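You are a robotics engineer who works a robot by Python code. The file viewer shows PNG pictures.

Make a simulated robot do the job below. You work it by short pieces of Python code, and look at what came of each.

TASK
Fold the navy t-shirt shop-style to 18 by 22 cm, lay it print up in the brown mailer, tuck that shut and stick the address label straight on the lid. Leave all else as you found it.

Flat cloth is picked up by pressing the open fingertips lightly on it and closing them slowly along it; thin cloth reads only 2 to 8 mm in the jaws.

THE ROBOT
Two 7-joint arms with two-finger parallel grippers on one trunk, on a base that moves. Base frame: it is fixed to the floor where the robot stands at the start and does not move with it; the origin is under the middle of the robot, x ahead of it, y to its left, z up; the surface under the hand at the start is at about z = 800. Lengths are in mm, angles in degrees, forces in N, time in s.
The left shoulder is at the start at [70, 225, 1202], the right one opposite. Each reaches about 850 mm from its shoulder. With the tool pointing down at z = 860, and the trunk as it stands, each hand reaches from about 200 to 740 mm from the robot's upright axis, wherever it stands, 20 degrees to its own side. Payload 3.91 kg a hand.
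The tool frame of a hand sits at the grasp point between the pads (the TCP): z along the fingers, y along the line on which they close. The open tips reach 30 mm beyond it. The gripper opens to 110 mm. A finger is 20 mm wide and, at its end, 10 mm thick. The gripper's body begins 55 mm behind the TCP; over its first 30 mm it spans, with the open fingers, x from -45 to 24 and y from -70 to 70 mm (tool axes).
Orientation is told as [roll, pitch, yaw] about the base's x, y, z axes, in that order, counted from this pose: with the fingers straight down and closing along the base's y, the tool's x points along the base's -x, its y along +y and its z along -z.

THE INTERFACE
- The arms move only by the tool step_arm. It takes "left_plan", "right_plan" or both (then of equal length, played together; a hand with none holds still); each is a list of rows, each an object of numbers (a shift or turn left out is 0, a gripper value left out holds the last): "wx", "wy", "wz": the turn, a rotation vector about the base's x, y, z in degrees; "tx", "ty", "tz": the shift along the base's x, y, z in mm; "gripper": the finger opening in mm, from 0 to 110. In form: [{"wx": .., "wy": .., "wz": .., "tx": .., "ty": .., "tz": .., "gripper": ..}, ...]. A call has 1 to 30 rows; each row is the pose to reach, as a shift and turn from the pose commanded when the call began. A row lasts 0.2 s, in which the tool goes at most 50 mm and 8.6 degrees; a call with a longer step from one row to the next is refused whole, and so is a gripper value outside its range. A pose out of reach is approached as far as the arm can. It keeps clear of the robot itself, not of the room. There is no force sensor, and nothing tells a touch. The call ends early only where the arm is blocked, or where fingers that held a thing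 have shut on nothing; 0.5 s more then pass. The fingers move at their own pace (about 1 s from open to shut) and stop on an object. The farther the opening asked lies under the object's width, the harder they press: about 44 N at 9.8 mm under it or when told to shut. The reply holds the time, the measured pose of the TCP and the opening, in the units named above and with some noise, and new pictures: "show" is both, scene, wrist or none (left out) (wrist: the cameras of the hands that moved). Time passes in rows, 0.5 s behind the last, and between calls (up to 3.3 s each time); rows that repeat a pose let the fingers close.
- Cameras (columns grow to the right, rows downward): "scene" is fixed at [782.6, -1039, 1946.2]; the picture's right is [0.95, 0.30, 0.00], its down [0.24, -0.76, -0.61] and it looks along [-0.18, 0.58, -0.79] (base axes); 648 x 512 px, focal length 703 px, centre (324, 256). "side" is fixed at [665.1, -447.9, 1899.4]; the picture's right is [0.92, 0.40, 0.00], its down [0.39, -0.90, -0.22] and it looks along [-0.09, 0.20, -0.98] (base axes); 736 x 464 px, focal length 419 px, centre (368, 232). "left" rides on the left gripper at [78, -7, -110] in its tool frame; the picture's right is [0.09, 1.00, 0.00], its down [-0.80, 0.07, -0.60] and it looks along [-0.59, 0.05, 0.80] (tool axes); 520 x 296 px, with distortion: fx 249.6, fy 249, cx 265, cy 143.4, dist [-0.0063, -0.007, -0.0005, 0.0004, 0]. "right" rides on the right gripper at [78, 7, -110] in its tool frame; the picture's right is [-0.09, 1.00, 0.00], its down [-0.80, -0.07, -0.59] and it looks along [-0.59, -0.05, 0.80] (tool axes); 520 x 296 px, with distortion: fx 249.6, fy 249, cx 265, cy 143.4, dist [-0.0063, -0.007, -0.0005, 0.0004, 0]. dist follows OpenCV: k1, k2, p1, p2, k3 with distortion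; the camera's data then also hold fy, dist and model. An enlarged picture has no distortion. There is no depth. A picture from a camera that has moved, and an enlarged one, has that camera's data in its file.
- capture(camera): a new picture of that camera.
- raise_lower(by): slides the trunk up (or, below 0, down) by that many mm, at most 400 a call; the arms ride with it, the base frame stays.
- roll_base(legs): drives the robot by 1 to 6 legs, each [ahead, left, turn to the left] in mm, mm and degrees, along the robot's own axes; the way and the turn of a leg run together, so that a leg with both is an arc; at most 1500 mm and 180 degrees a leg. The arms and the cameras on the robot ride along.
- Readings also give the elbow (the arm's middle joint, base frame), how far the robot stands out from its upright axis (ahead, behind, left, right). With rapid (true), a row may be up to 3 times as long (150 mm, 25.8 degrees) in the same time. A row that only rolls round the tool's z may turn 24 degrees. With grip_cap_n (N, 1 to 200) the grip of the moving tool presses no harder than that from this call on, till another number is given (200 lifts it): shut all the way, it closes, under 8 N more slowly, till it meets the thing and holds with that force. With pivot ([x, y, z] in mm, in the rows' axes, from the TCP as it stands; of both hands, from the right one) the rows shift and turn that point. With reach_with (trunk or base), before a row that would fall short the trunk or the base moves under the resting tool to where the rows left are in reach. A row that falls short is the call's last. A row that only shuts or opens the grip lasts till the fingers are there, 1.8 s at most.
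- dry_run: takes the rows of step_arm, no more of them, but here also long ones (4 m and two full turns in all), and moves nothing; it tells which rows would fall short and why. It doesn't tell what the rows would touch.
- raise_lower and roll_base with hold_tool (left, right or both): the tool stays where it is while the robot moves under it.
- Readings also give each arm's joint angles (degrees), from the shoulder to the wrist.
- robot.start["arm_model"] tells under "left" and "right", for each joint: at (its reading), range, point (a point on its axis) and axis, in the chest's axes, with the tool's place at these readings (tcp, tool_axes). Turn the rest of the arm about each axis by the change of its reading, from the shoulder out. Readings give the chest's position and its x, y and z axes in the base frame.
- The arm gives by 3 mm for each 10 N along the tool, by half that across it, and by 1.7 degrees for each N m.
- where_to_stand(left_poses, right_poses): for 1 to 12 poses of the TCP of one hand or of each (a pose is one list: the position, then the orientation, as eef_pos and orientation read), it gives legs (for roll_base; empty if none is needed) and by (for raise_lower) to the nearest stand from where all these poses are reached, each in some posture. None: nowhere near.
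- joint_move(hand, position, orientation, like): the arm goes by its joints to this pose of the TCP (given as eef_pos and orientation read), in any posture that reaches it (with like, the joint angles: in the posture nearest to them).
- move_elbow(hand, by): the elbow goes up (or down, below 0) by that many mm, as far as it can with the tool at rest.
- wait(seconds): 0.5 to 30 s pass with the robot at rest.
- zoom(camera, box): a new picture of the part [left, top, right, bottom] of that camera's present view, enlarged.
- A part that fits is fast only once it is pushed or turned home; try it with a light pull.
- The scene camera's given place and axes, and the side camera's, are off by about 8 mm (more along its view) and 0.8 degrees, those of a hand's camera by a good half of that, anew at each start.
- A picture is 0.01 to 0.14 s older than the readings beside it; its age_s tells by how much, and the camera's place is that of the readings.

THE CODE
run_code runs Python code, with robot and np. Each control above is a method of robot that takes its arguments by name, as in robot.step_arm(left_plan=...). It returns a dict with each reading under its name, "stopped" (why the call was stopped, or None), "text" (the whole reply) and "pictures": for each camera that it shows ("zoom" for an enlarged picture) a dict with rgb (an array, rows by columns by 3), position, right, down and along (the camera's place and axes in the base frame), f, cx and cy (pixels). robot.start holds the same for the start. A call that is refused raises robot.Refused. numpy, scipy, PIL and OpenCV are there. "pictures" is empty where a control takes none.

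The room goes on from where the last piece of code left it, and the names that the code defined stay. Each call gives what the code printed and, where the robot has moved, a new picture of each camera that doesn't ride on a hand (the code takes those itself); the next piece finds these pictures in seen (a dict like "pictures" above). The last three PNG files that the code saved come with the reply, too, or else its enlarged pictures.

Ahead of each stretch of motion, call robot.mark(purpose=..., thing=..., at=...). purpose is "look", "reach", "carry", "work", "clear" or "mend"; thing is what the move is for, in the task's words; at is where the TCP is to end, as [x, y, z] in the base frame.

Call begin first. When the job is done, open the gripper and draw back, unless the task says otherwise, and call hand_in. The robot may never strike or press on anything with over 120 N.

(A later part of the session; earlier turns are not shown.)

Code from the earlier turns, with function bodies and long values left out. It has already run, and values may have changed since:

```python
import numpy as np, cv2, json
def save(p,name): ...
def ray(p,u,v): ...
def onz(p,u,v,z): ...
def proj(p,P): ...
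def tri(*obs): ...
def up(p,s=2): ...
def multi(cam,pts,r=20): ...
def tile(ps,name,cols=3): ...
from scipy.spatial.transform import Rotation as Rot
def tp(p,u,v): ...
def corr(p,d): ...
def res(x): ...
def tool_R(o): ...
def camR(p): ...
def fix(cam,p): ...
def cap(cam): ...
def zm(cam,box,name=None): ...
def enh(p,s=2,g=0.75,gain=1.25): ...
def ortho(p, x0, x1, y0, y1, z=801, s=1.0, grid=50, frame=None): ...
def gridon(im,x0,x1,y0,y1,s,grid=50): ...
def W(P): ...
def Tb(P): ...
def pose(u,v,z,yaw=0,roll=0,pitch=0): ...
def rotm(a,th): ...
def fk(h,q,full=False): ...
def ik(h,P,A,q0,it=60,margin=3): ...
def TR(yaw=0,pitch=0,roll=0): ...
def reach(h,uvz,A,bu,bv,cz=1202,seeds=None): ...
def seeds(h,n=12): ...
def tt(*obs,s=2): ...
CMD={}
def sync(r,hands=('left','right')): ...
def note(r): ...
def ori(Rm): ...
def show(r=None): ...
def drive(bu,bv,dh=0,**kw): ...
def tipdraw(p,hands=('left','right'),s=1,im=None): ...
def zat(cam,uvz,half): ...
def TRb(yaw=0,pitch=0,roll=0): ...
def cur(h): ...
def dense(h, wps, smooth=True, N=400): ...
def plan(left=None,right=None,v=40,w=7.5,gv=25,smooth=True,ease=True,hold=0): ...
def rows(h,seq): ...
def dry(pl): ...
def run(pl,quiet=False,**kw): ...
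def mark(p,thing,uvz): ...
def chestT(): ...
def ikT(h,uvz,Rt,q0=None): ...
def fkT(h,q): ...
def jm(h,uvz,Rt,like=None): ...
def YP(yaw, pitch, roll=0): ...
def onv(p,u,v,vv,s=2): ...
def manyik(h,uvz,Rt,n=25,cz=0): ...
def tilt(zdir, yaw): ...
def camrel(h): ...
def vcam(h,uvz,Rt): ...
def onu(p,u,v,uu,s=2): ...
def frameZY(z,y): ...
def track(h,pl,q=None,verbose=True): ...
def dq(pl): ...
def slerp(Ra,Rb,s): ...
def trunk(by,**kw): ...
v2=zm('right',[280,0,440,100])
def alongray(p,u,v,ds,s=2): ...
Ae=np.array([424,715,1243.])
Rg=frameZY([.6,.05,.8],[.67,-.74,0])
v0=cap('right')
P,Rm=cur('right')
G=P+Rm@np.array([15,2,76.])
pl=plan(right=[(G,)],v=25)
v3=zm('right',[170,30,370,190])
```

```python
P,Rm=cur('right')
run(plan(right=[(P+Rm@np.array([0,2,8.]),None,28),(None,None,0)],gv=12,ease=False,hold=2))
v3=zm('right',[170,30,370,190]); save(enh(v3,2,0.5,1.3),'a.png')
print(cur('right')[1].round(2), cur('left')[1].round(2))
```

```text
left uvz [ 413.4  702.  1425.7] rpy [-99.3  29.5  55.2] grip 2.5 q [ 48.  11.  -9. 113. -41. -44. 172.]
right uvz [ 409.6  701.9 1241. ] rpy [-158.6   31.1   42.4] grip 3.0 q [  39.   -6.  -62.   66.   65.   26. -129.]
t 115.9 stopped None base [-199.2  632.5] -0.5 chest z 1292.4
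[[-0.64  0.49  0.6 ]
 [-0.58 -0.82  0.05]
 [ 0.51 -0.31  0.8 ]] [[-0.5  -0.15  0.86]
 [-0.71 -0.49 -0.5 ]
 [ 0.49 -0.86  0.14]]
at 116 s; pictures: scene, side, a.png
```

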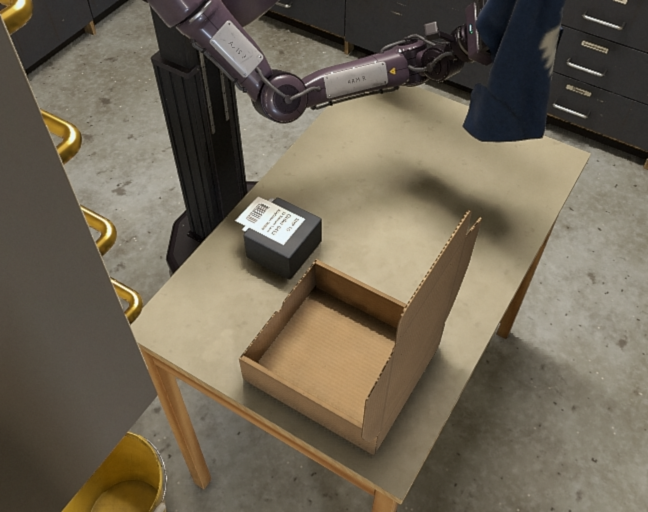

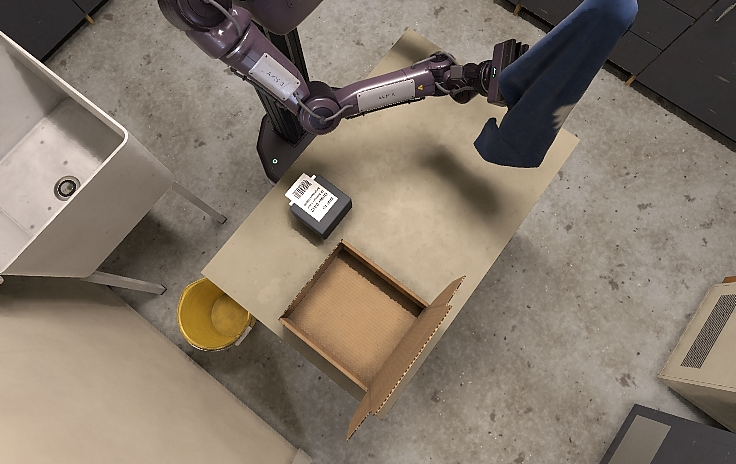

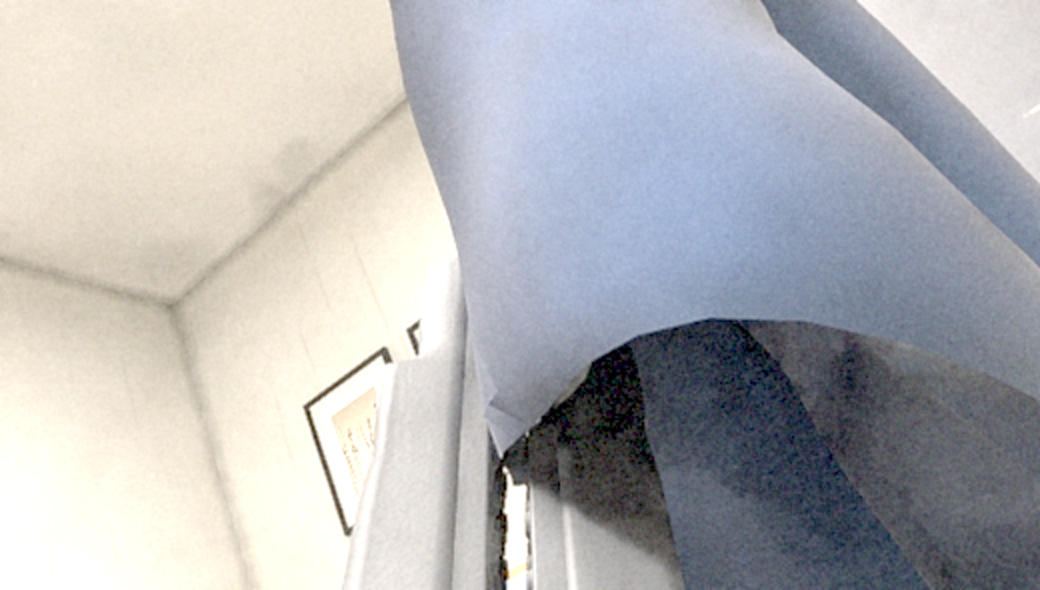

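```python
def swing(Rm,z,roll=0):
    z=np.array(z,float);z/=np.linalg.norm(z);ax=np.cross(Rm[:,2],z);s=np.linalg.norm(ax)
    return (rotm(ax,np.degrees(np.arctan2(s,Rm[:,2]@z))) if s>1e-9 else np.eye(3))@Rm@rotm([0,0,1],roll)
def ang(Ra,Rb): return round(float(np.degrees(Rot.from_matrix(Ra@Rb.T).magnitude())))
Pr,Rr=cur('right'); Pl,Rl=cur('left')
R1=swing(Rr,[.65,.5,.57],30); R2=swing(R1,[.55,.82,.12],75); R3=YP(68,80)
L1=YP(-30,95,-60); L2=YP(-25,78,15); L3=tilt([.6,-.05,-.8],-85)
print(ang(Rr,R1),ang(R1,R2),ang(R2,R3),ang(Rl,L1),ang(L1,L2),ang(L2,L3))
pl=plan(left=[([400,725,1410],L1),([375,760,1370],L2),([340,780,1320],L3)],right=[([335,670,1265],R1),([310,590,1300],R2),([340,570,1320],R3)],w=8)
print(dq(pl)); _=track('right',pl); _=track('left',pl)
print([round(float(np.linalg.norm((a[0]+20*a[1][:,2])-(b[0]+10*b[1][:,2])))) for a,b in zip(pl['left'],pl['right'])])
```

```text
42 81 76 60 76 68
29: left (row 27: the arm would meet the robot's body; short by 2.0 mm and 106.
0 [  38.   -4.  -63.   69.   63.   24. -129.] 0 [  62.  451. 1065.]
4 [  36.   15.  -66.   98.   49.    8. -123.] 0 [  48.  350. 1059.]
8 [  36.   31.  -62.  114.   34.   -3. -101.] 0 [  33.  273. 1083.]
12 [ 36.  44. -52. 126.  15. -15. -61.] 0 [  11.  215. 1116.]
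16 [ 39.  57. -40. 128.  -7.  -7. -12.] 0 [  -9.  169. 1167.]
20 [ 44.  59. -34. 126. -23.  -0.  26.] 0 [  -4.  162. 1188.]
24 [ 52.  55. -31. 119. -39.   7.  58.] 0 [  20.  171. 1198.]
28 [ 58.  50. -31. 109. -50.  15.  78.] 0 [  48.  189. 1202.]
0 [ 48.  12.  -9. 112. -41. -44. 168.] 0 [ 106.  919. 1110.]
4 [ 51.  23. -14. 114. -42. -40. 149.] 0 [ 102.  973. 1129.]
8 [ 53.  33. -18. 116. -44. -36. 129.] 0 [  90. 1019. 1153.]
12 [ 60.  41. -22. 116. -54. -33. 114.] 0 [  85. 1052. 1190.]
16 [ 66.  46. -28. 118. -62. -33.  97.] 0 [  78. 1072. 1220.]
20 [ 79.  45. -34. 114. -81. -27.  87.] 0 [  92. 1068. 1264.]
24 [116.  49. -75. 108. -81.  -6.  81.] 0 [  64. 1075. 1388.]
28 [ 136.   39. -101.  105.  -81.    7.   72.] 0 [  46. 1038. 1466.]
[179, 177, 175, 173, 171, 169, 167, 165, 163, 162, 162, 162, 164, 168, 171, 176, 180, 183, 184, 185, 186, 187, 189, 190, 193, 195, 197, 200, 201]
at 116 s; pictures: scene, side
```

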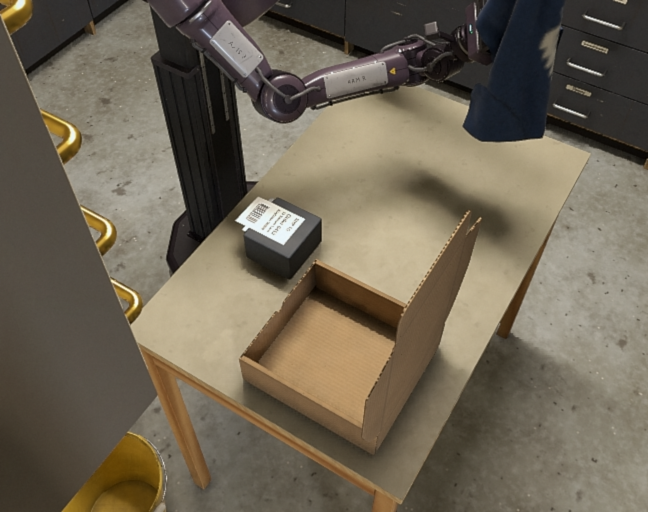

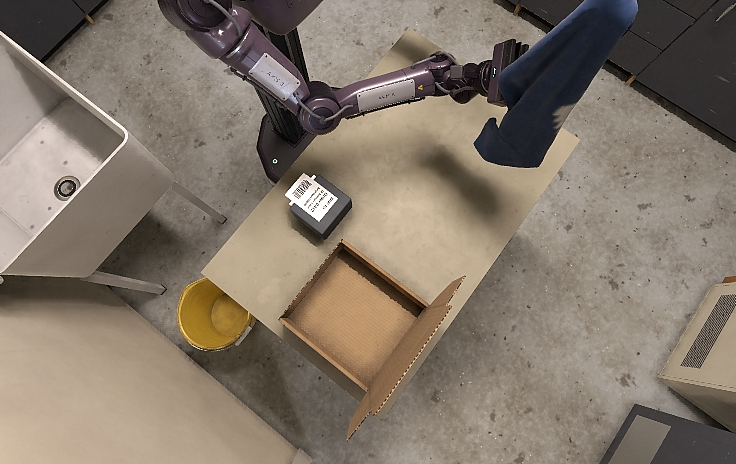

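```python
RW=[([335,670,1265],R1),([310,590,1300],R2),([340,570,1310],R3)]
for L1,L2,L3 in [(YP(-45,95,-60),YP(-60,80,0),tilt([.6,-.25,-.76],-85)),(YP(-45,95,-60),YP(-65,70,-10),tilt([.55,-.3,-.78],-85)),(YP(-45,95,-60),YP(-75,80,-10),tilt([.5,-.45,-.74],-85)),(YP(-30,95,-60),YP(-25,90,15),YP(-25,75,65))]:
    pl=plan(left=[([400,725,1410],L1),([375,755,1365],L2),([340,775,1315],L3)],right=RW,w=8); print(dq(pl))
```

```text
29: every row is in reach
29: every row is in reach
29: every row is in reach
29: left (row 28: the arm would meet the robot's body; short by 3.0 mm and 159.
at 116 s; pictures: scene, side
```

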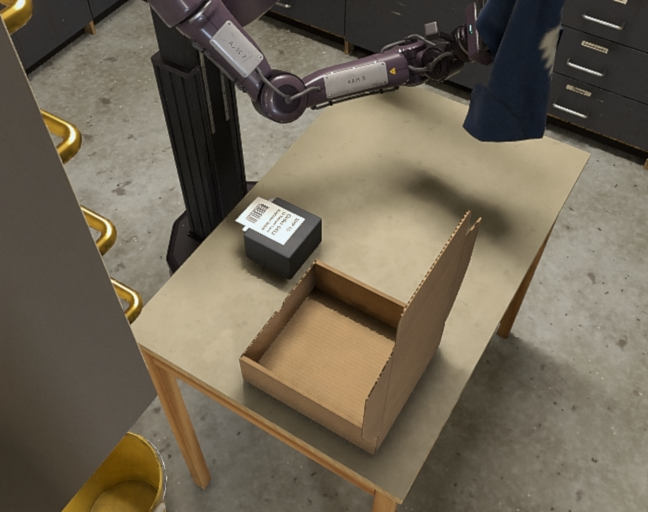

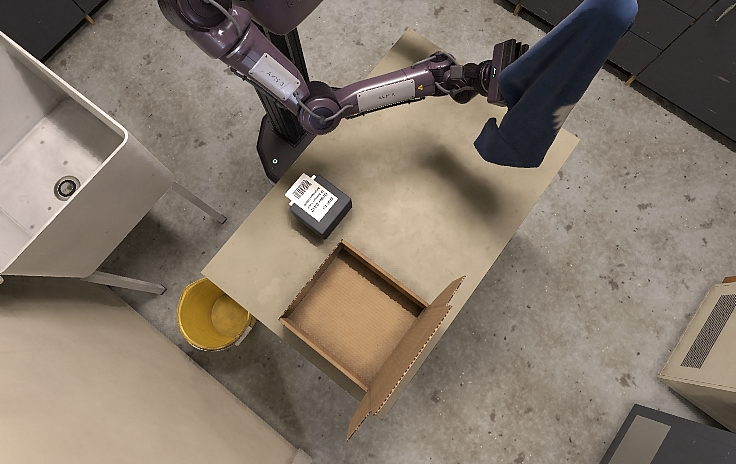

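```python
L1,L2,L3=YP(-45,95,-60),YP(-60,80,0),tilt([.6,-.2,-.78],-88)
pl=plan(left=[([400,725,1410],L1),([375,755,1355],L2),([340,775,1290],L3)],right=[([335,670,1265],R1),([310,590,1285],R2),([345,565,1280],R3)],w=8); s=dq(pl); print(s)
if 'every' in s:
    mark('work','navy t-shirt: spread the hem',[345,565,1280])
    run(pl); note(robot.wait(seconds=2))
    a=zat('side',[350,665,1120],200); b=zat('scene',[350,665,1050],230)
    save(enh(a,2,0.7),'a.png'); save(enh(b,2,0.7),'b.png'); save(np.vstack([enh(cap('right'),2,0.7),enh(cap('left'),2,0.7)]),'c.png')
```

```text
29: left (row 28: the arm would meet the robot's body; short by 2.0 mm and 103.
at 116 s; pictures: scene, side
```

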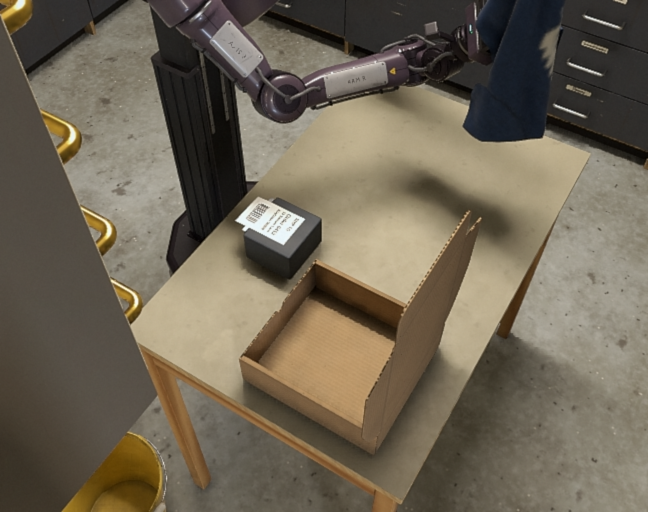

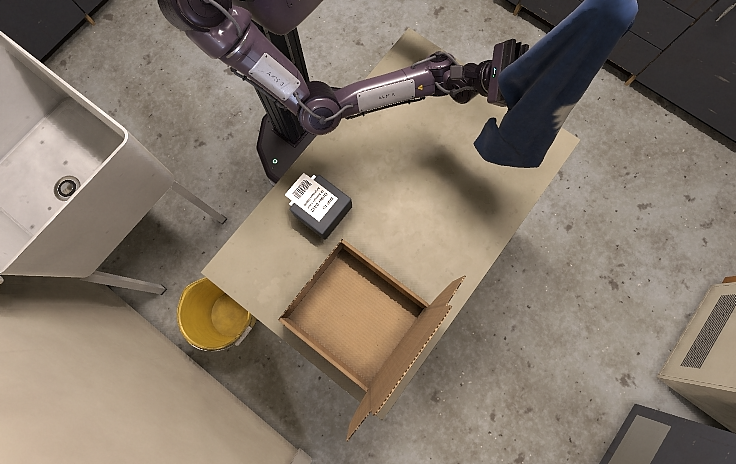

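```python
def rows(h,seq):
    P0,Rm0=CMD[h]; out=[]; prev=np.zeros(3)
    for P,Rm,g in seq:
        t=P-P0; wv=np.degrees(Rot.from_matrix(Rm@Rm0.T).as_rotvec()); n=np.linalg.norm(wv)
        if n>1e-6:
            alt=wv*(n-360)/n
            if np.linalg.norm(alt-prev)<np.linalg.norm(wv-prev): wv=alt
        prev=wv
        out.append(dict(tx=float(t[0]),ty=float(t[1]),tz=float(t[2]),wx=float(wv[0]),wy=float(wv[1]),wz=float(wv[2]),gripper=round(float(np.clip(g,0,110)),1)))
    return out
s=dq(pl); print(s)
if 'every' in s:
    mark('work','navy t-shirt: spread the hem',[345,565,1280])
    run(pl); note(robot.wait(seconds=2))
    a=zat('side',[350,665,1120],200); b=zat('scene',[350,665,1050],230)
    save(enh(a,2,0.7),'a.png'); save(enh(b,2,0.7),'b.png'); save(np.vstack([enh(cap('right'),2,0.7),enh(cap('left'),2,0.7)]),'c.png')
```

```text
29: every row is in reach
left uvz [ 339.2  775.1 1291.1] rpy [ 37.  -12.9 -92.5] grip 2.5 q [116.  48. -80. 110. -84.  -1.  67.]
right uvz [ 344.6  564.2 1280.2] rpy [  0.8 -80.3  67.1] grip 3.0 q [ 52.  52. -32. 110. -46.  15.  75.]
t 122.8 stopped None base [-199.2  632.5] -0.5 chest z 1291.7
at 125 s; pictures: scene, side, a.png, b.png, c.png
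```

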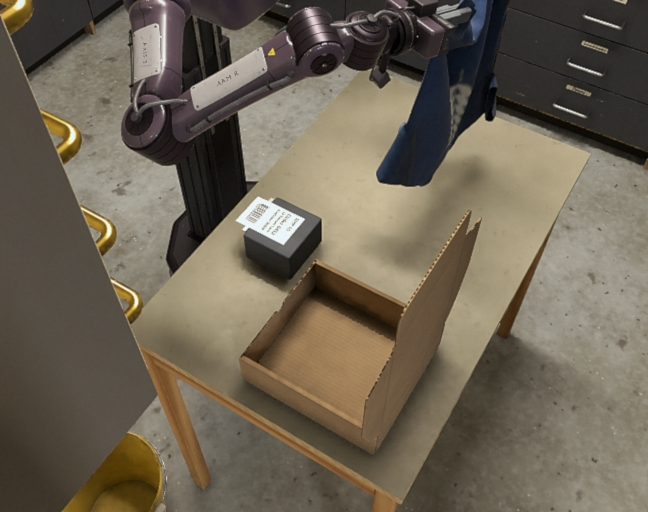

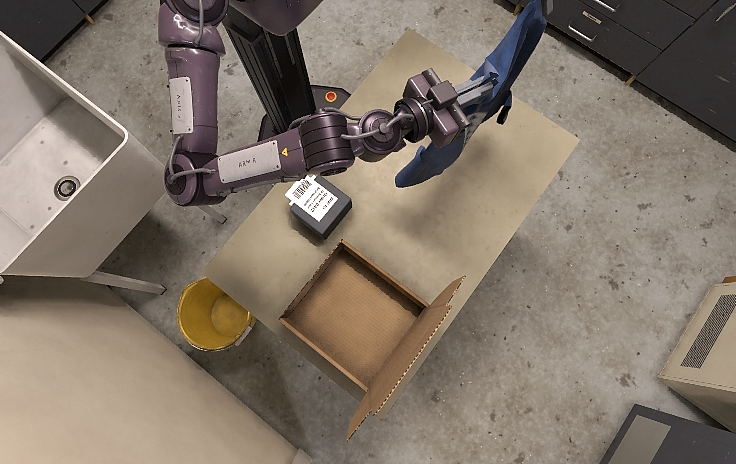

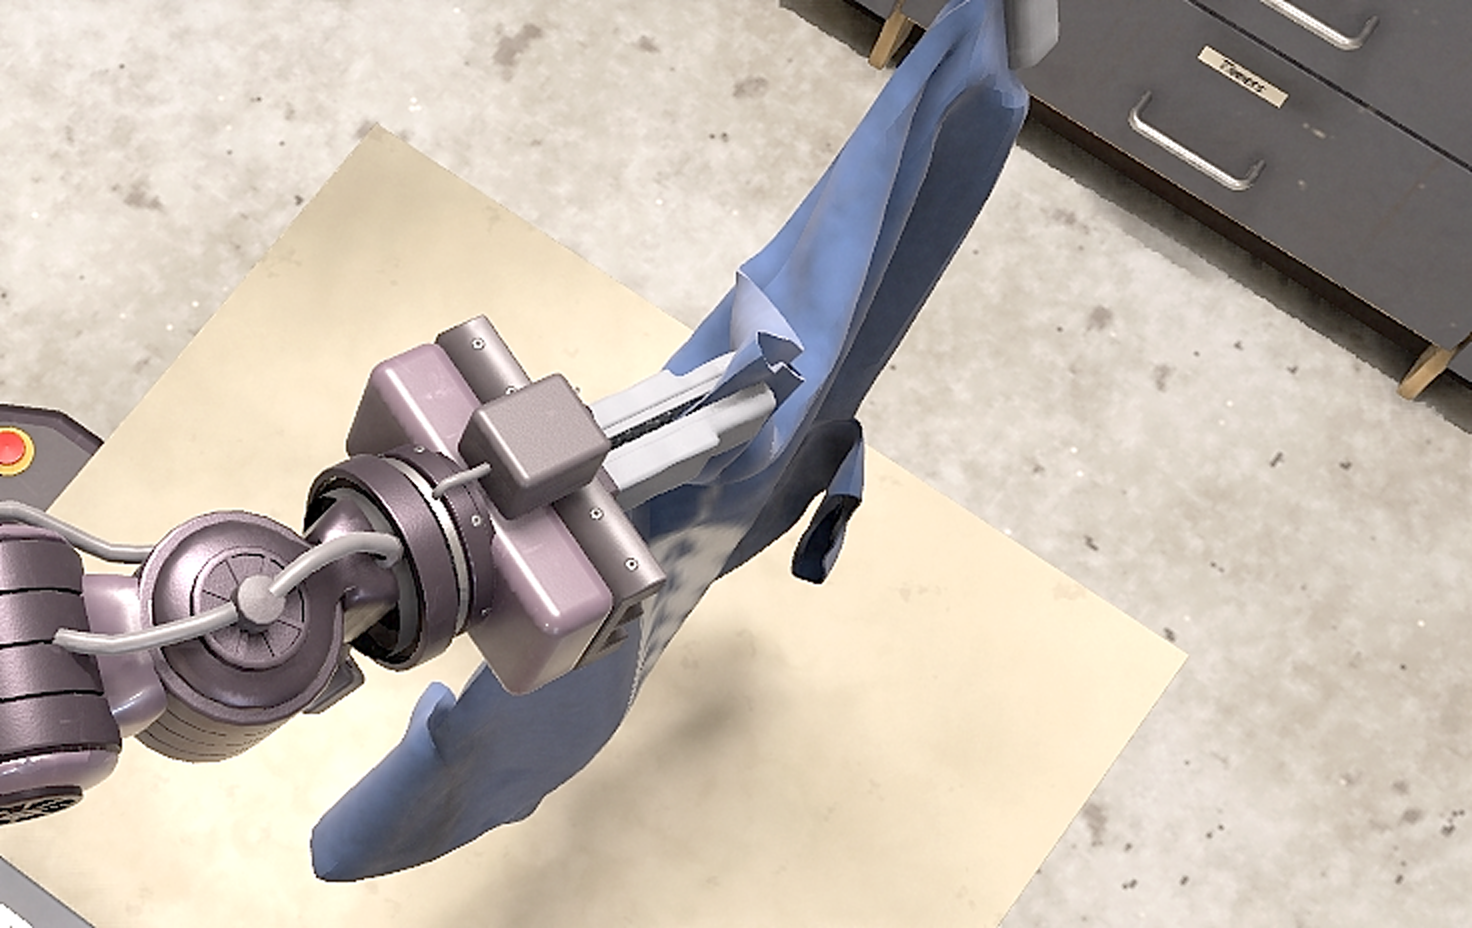

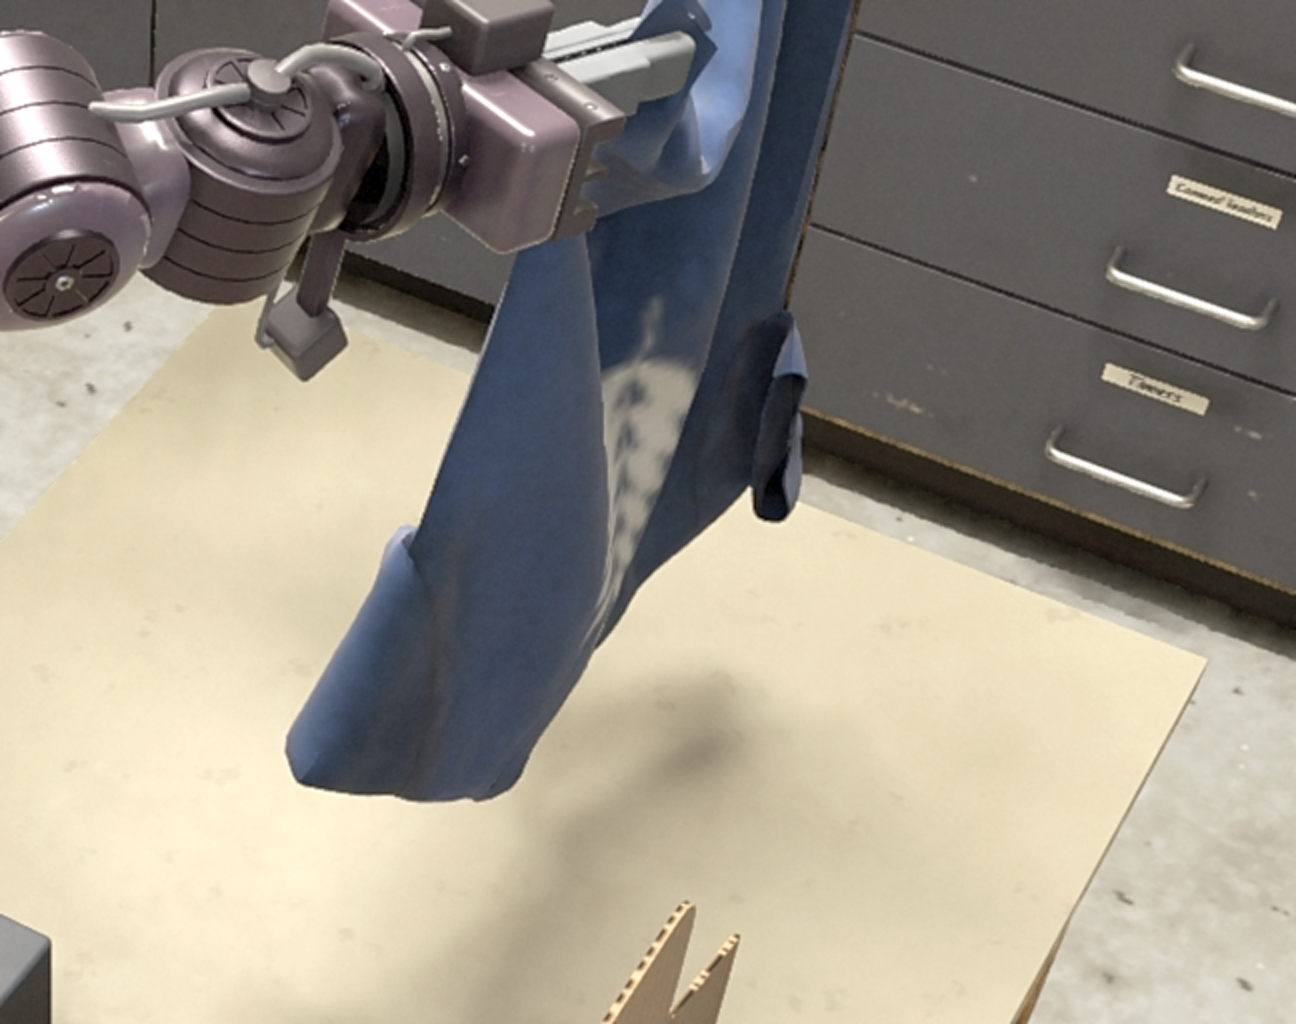

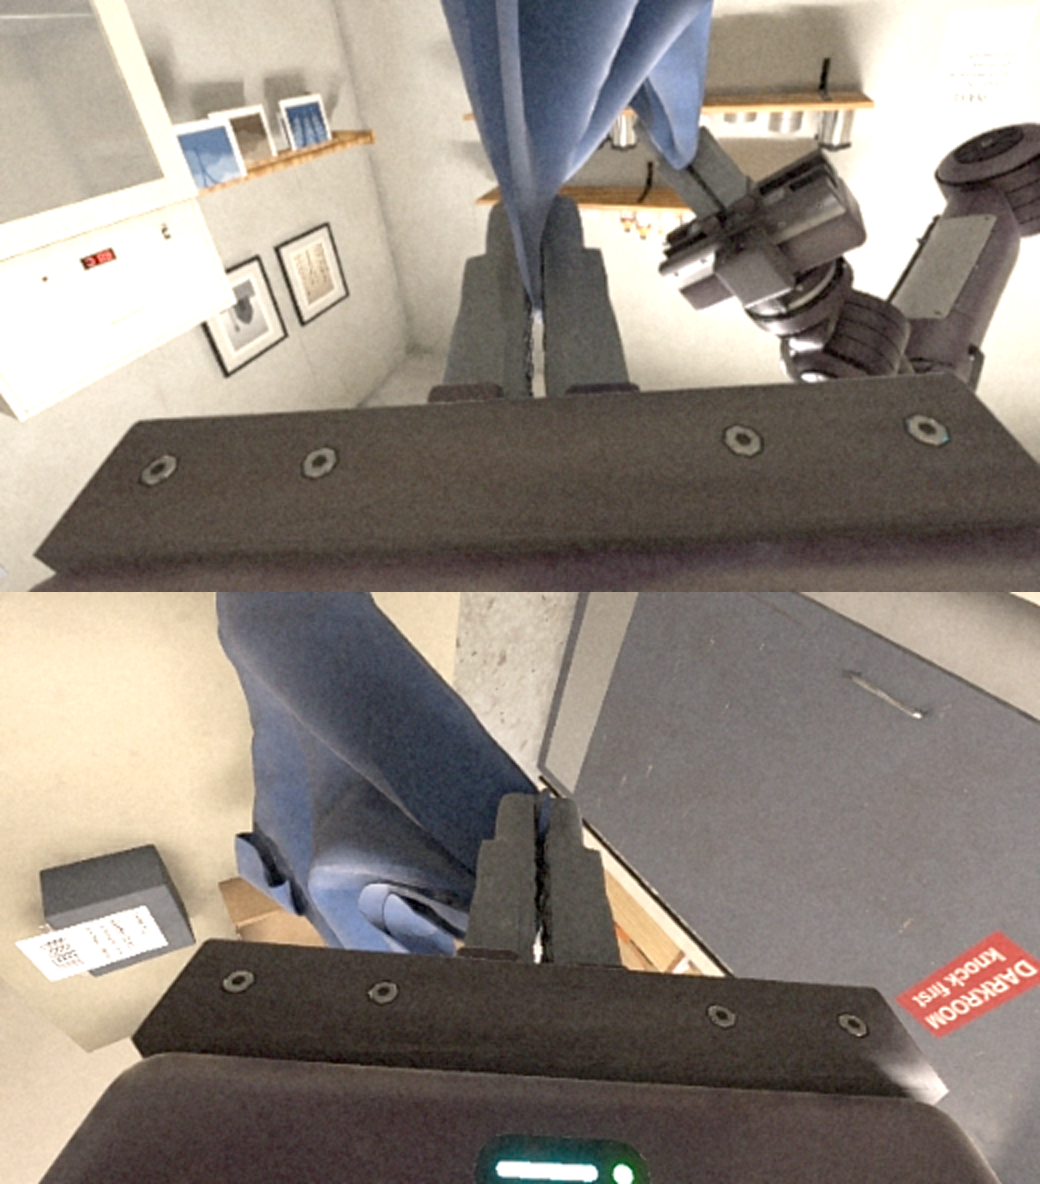

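```python
pl=plan(left=[([345,797,1275],tilt([.4,-.03,-.92],-90))],right=[([345,545,1272],YP(70,55))],v=25,w=7); print(dq(pl))
run(pl); note(robot.wait(seconds=2))
a=zat('side',[350,665,1120],200); b=zat('scene',[350,665,1050],230)
save(enh(a,2,0.7),'a.png'); save(enh(b,2,0.7),'b.png'); save(np.vstack([enh(cap('right'),2,0.7),enh(cap('left'),2,0.7)]),'c.png')
```

```text
5: every row is in reach
left uvz [ 343.9  796.6 1274.7] rpy [ 23.6  -1.9 -90.5] grip 2.5 q [ 133.   38. -105.   98.  -84.   16.   60.]
right uvz [ 344.9  543.3 1272.5] rpy [  0.2 -55.2  69.5] grip 3.0 q [ 78.  48. -46. 100. -73.  16.  76.]
t 126.9 stopped None base [-199.2  632.5] -0.5 chest z 1292.4
at 129 s; pictures: scene, side, a.png, b.png, c.png
```

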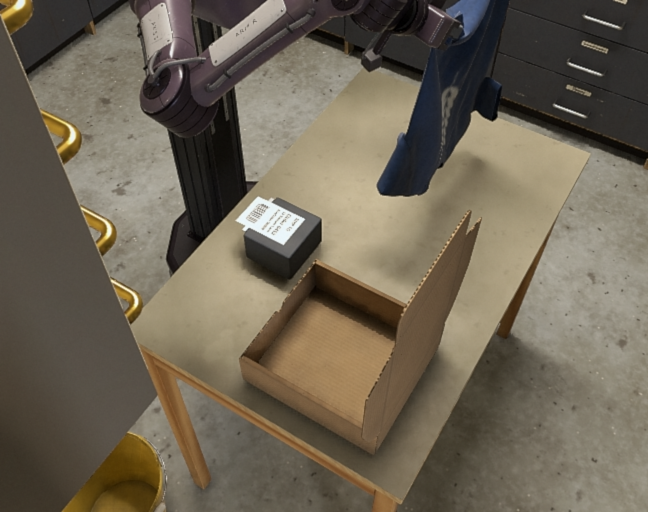

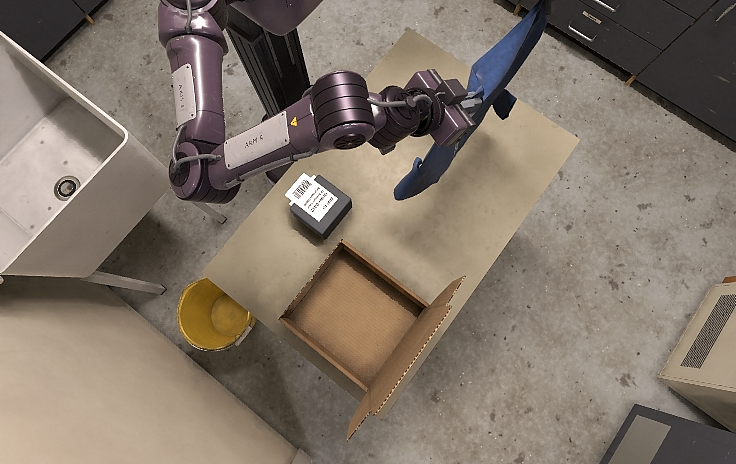

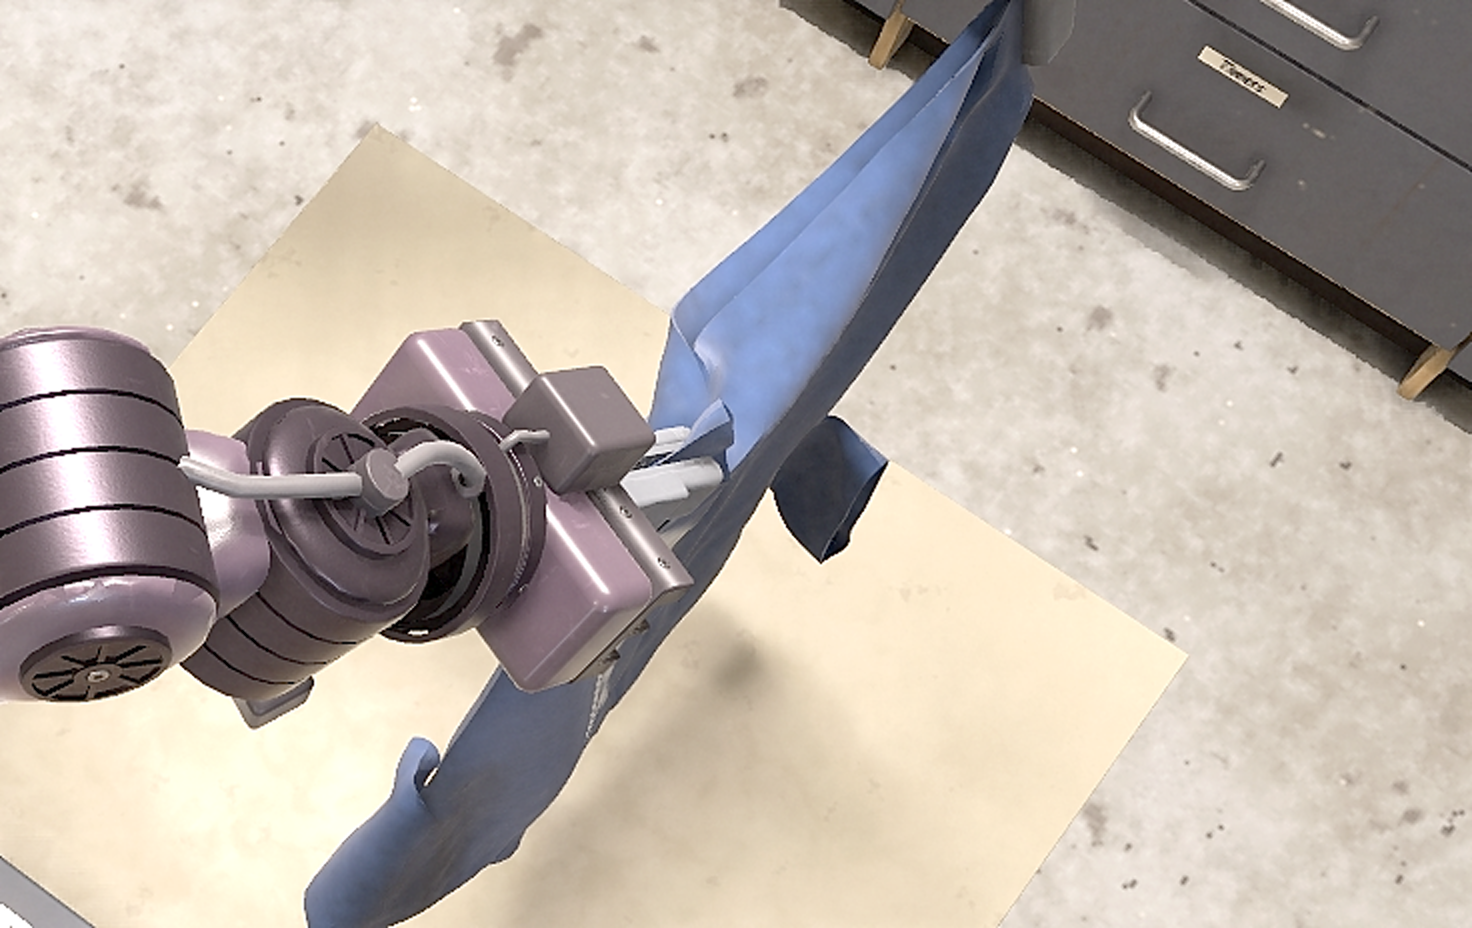

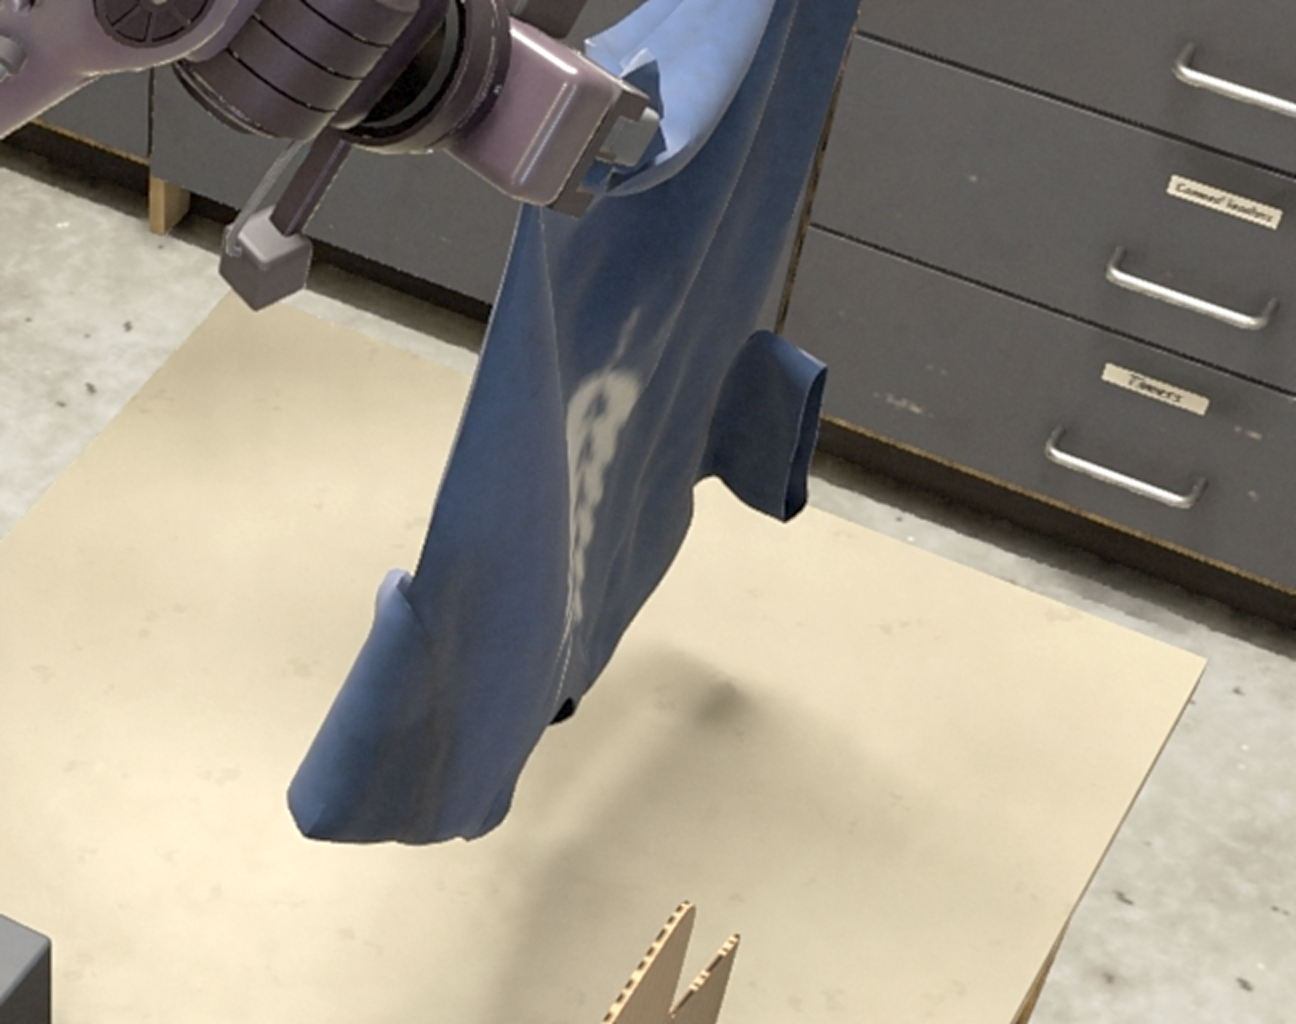

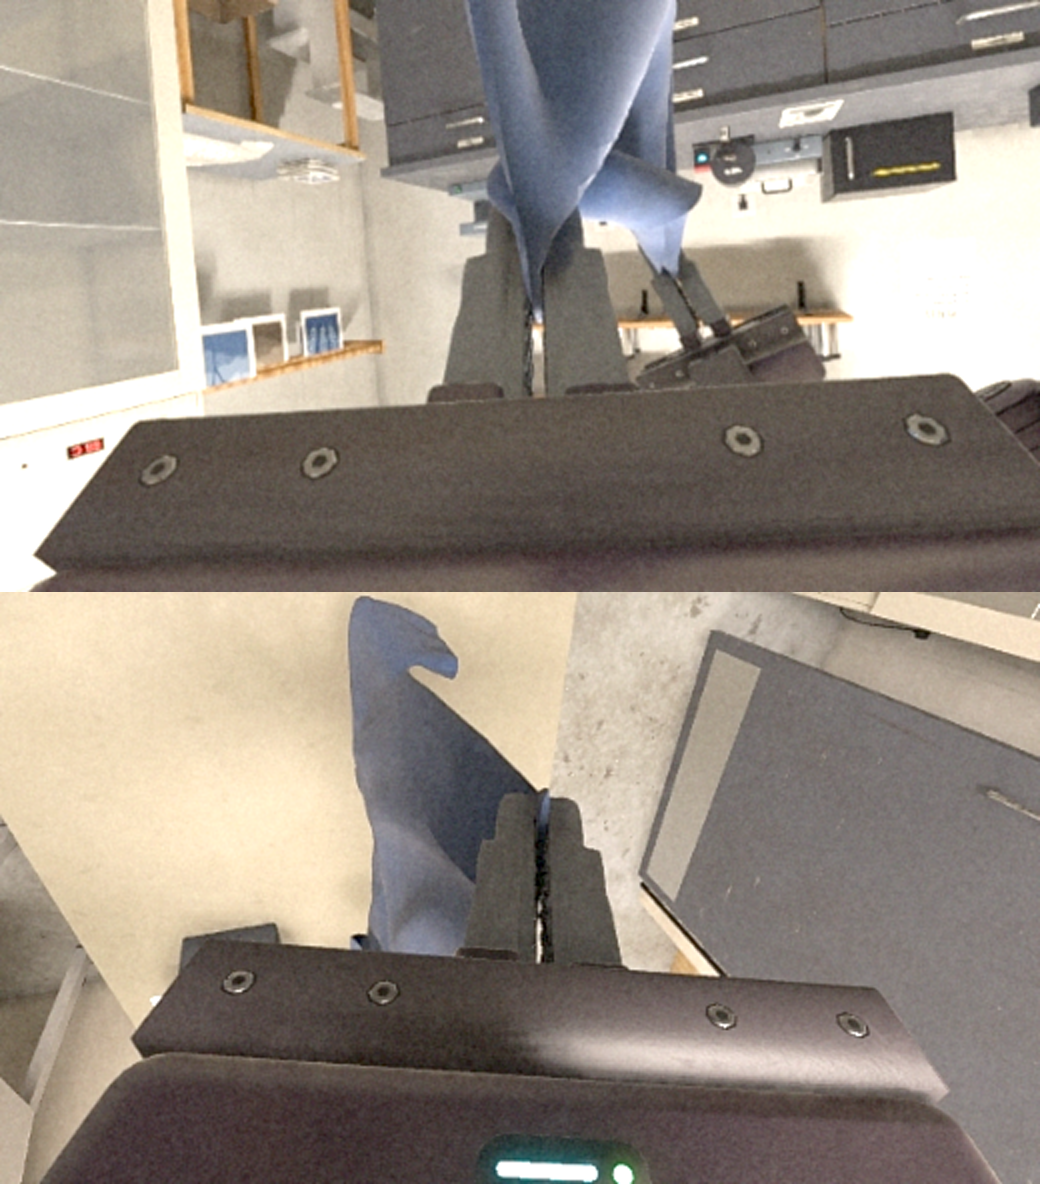

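```python
K=tt((a,672,315),(b,585,42)); print(K)
k2=tt((a,722,400),(b,645,48)); print(k2)
Pr,Rr=cur('right'); Pl,Rl=cur('left')
gr=Pr+Rr@[-10,0,15]; gl=Pl+Rl@[-10,0,-10]; print(gr,gl,np.linalg.norm(gr-gl), np.linalg.norm(K[0]-gr)+np.linalg.norm(K[0]-gl))
print('armpitA',tt((a,428,790),(b,413,583)),'sleeveA',tt((a,415,738),(b,398,570)),'sleeveB',tt((a,887,461),(b,826,367)),tt((a,822,562),(b,786,521)),'neck',tt((a,510,855),(b,468,840)))
```

```text
(array([ 311.1,  618.8, 1248.4]), [0.6, 0.6])
(array([ 349.8,  579.2, 1281.6]), [0.5, 0.5])
[ 351.16  561.94 1271.59] [ 340.95  787.3  1284.47] 225.96593478121704 248.21005128965277
armpitA (array([ 325.5,  479.4, 1079.2]), [0.4, 0.4]) sleeveA (array([ 304.8,  505.7, 1055.7]), [1.5, 1.5]) sleeveB (array([ 395.8,  778.2, 1013.7]), [0.2, 0.2]) (array([397.1, 769. , 925.1]), [0.3, 0.3]) neck (array([347.7, 553.4, 864.8]), [8.2, 8.2])
at 129 s; pictures: none, as the robot has not moved
```

```python
def gripw(h,pt,Rt,off): return np.array(pt,float)-Rt@np.array(off,float)
OR=[-10,0,15]; OL=[-10,0,-10]
VC=668; HW=124
def both(u,z,RL,RR,hw=HW,vc=VC,dzl=8): return (gripw('left',[u,vc+hw,z+dzl],RL,OL),RL),(gripw('right',[u,vc-hw,z],RR,OR),RR)
for u0 in (90,120):
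  for RLs,RRs in ((tilt([.2,-.2,-.96],-90),YP(80,35)),(tilt([.1,-.4,-.9],-90),YP(90,40)),(tilt([.0,0,-1],-90),YP(90,20))):
    l,r=both(u0,1235,RLs,RRs)
    print(u0,dq(plan(left=[l],right=[r])))
```

```text
90 8: left (row 7: joint 4, 5 at its end (1 is at the shoulder); short by 6.0 mm 
90 8: left (row 8: joint 4 at its end (1 is at the shoulder); short by 12.0 mm an
90 8: every row is in reach
120 8: every row is in reach
120 8: every row is in reach
120 8: every row is in reach
at 129 s; pictures: scene, side
```

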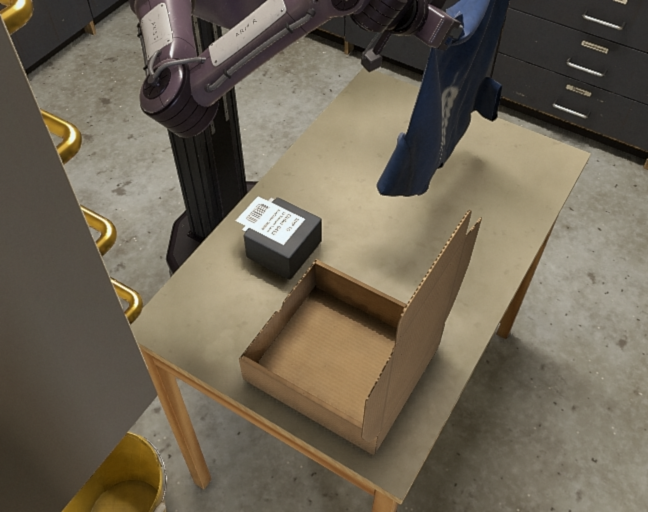

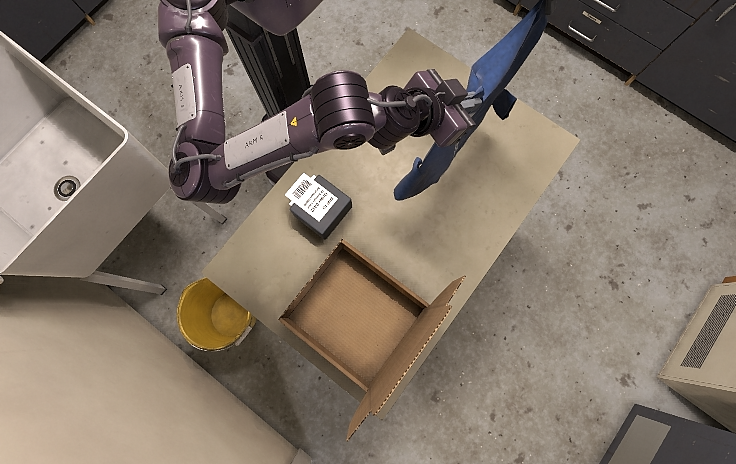

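```python
VC=672
l,r=both(100,1235,tilt([.05,0,-1],-90),YP(88,30))
pl=plan(left=[l],right=[r],v=38); s=dq(pl); print(s)
if 'every' in s:
    mark('carry','navy t-shirt: to the near edge for laying',r[0])
    run(pl); note(robot.wait(seconds=3))
    a=zat('side',[100,665,1030],230); b=zat('scene',[100,665,1030],250)
    save(enh(a,2,0.7),'a.png'); save(enh(b,2,0.7),'b.png'); save(np.vstack([enh(cap('right'),2,0.7),enh(cap('left'),2,0.7)]),'c.png')
```

```text
8: every row is in reach
left uvz [  99.9  802.2 1233.2] rpy [  2.6  -0.2 -90. ] grip 2.5 q [ 161.   49. -114.  139.  -77.   50.   87.]
right uvz [  99.8  527.1 1243.6] rpy [  0.3 -30.1  87.5] grip 3.0 q [110.  66. -64. 140. -76.  42.  95.]
t 131.0 stopped None base [-199.2  632.5] -0.5 chest z 1292.0
at 135 s; pictures: scene, side, a.png, b.png, c.png
```

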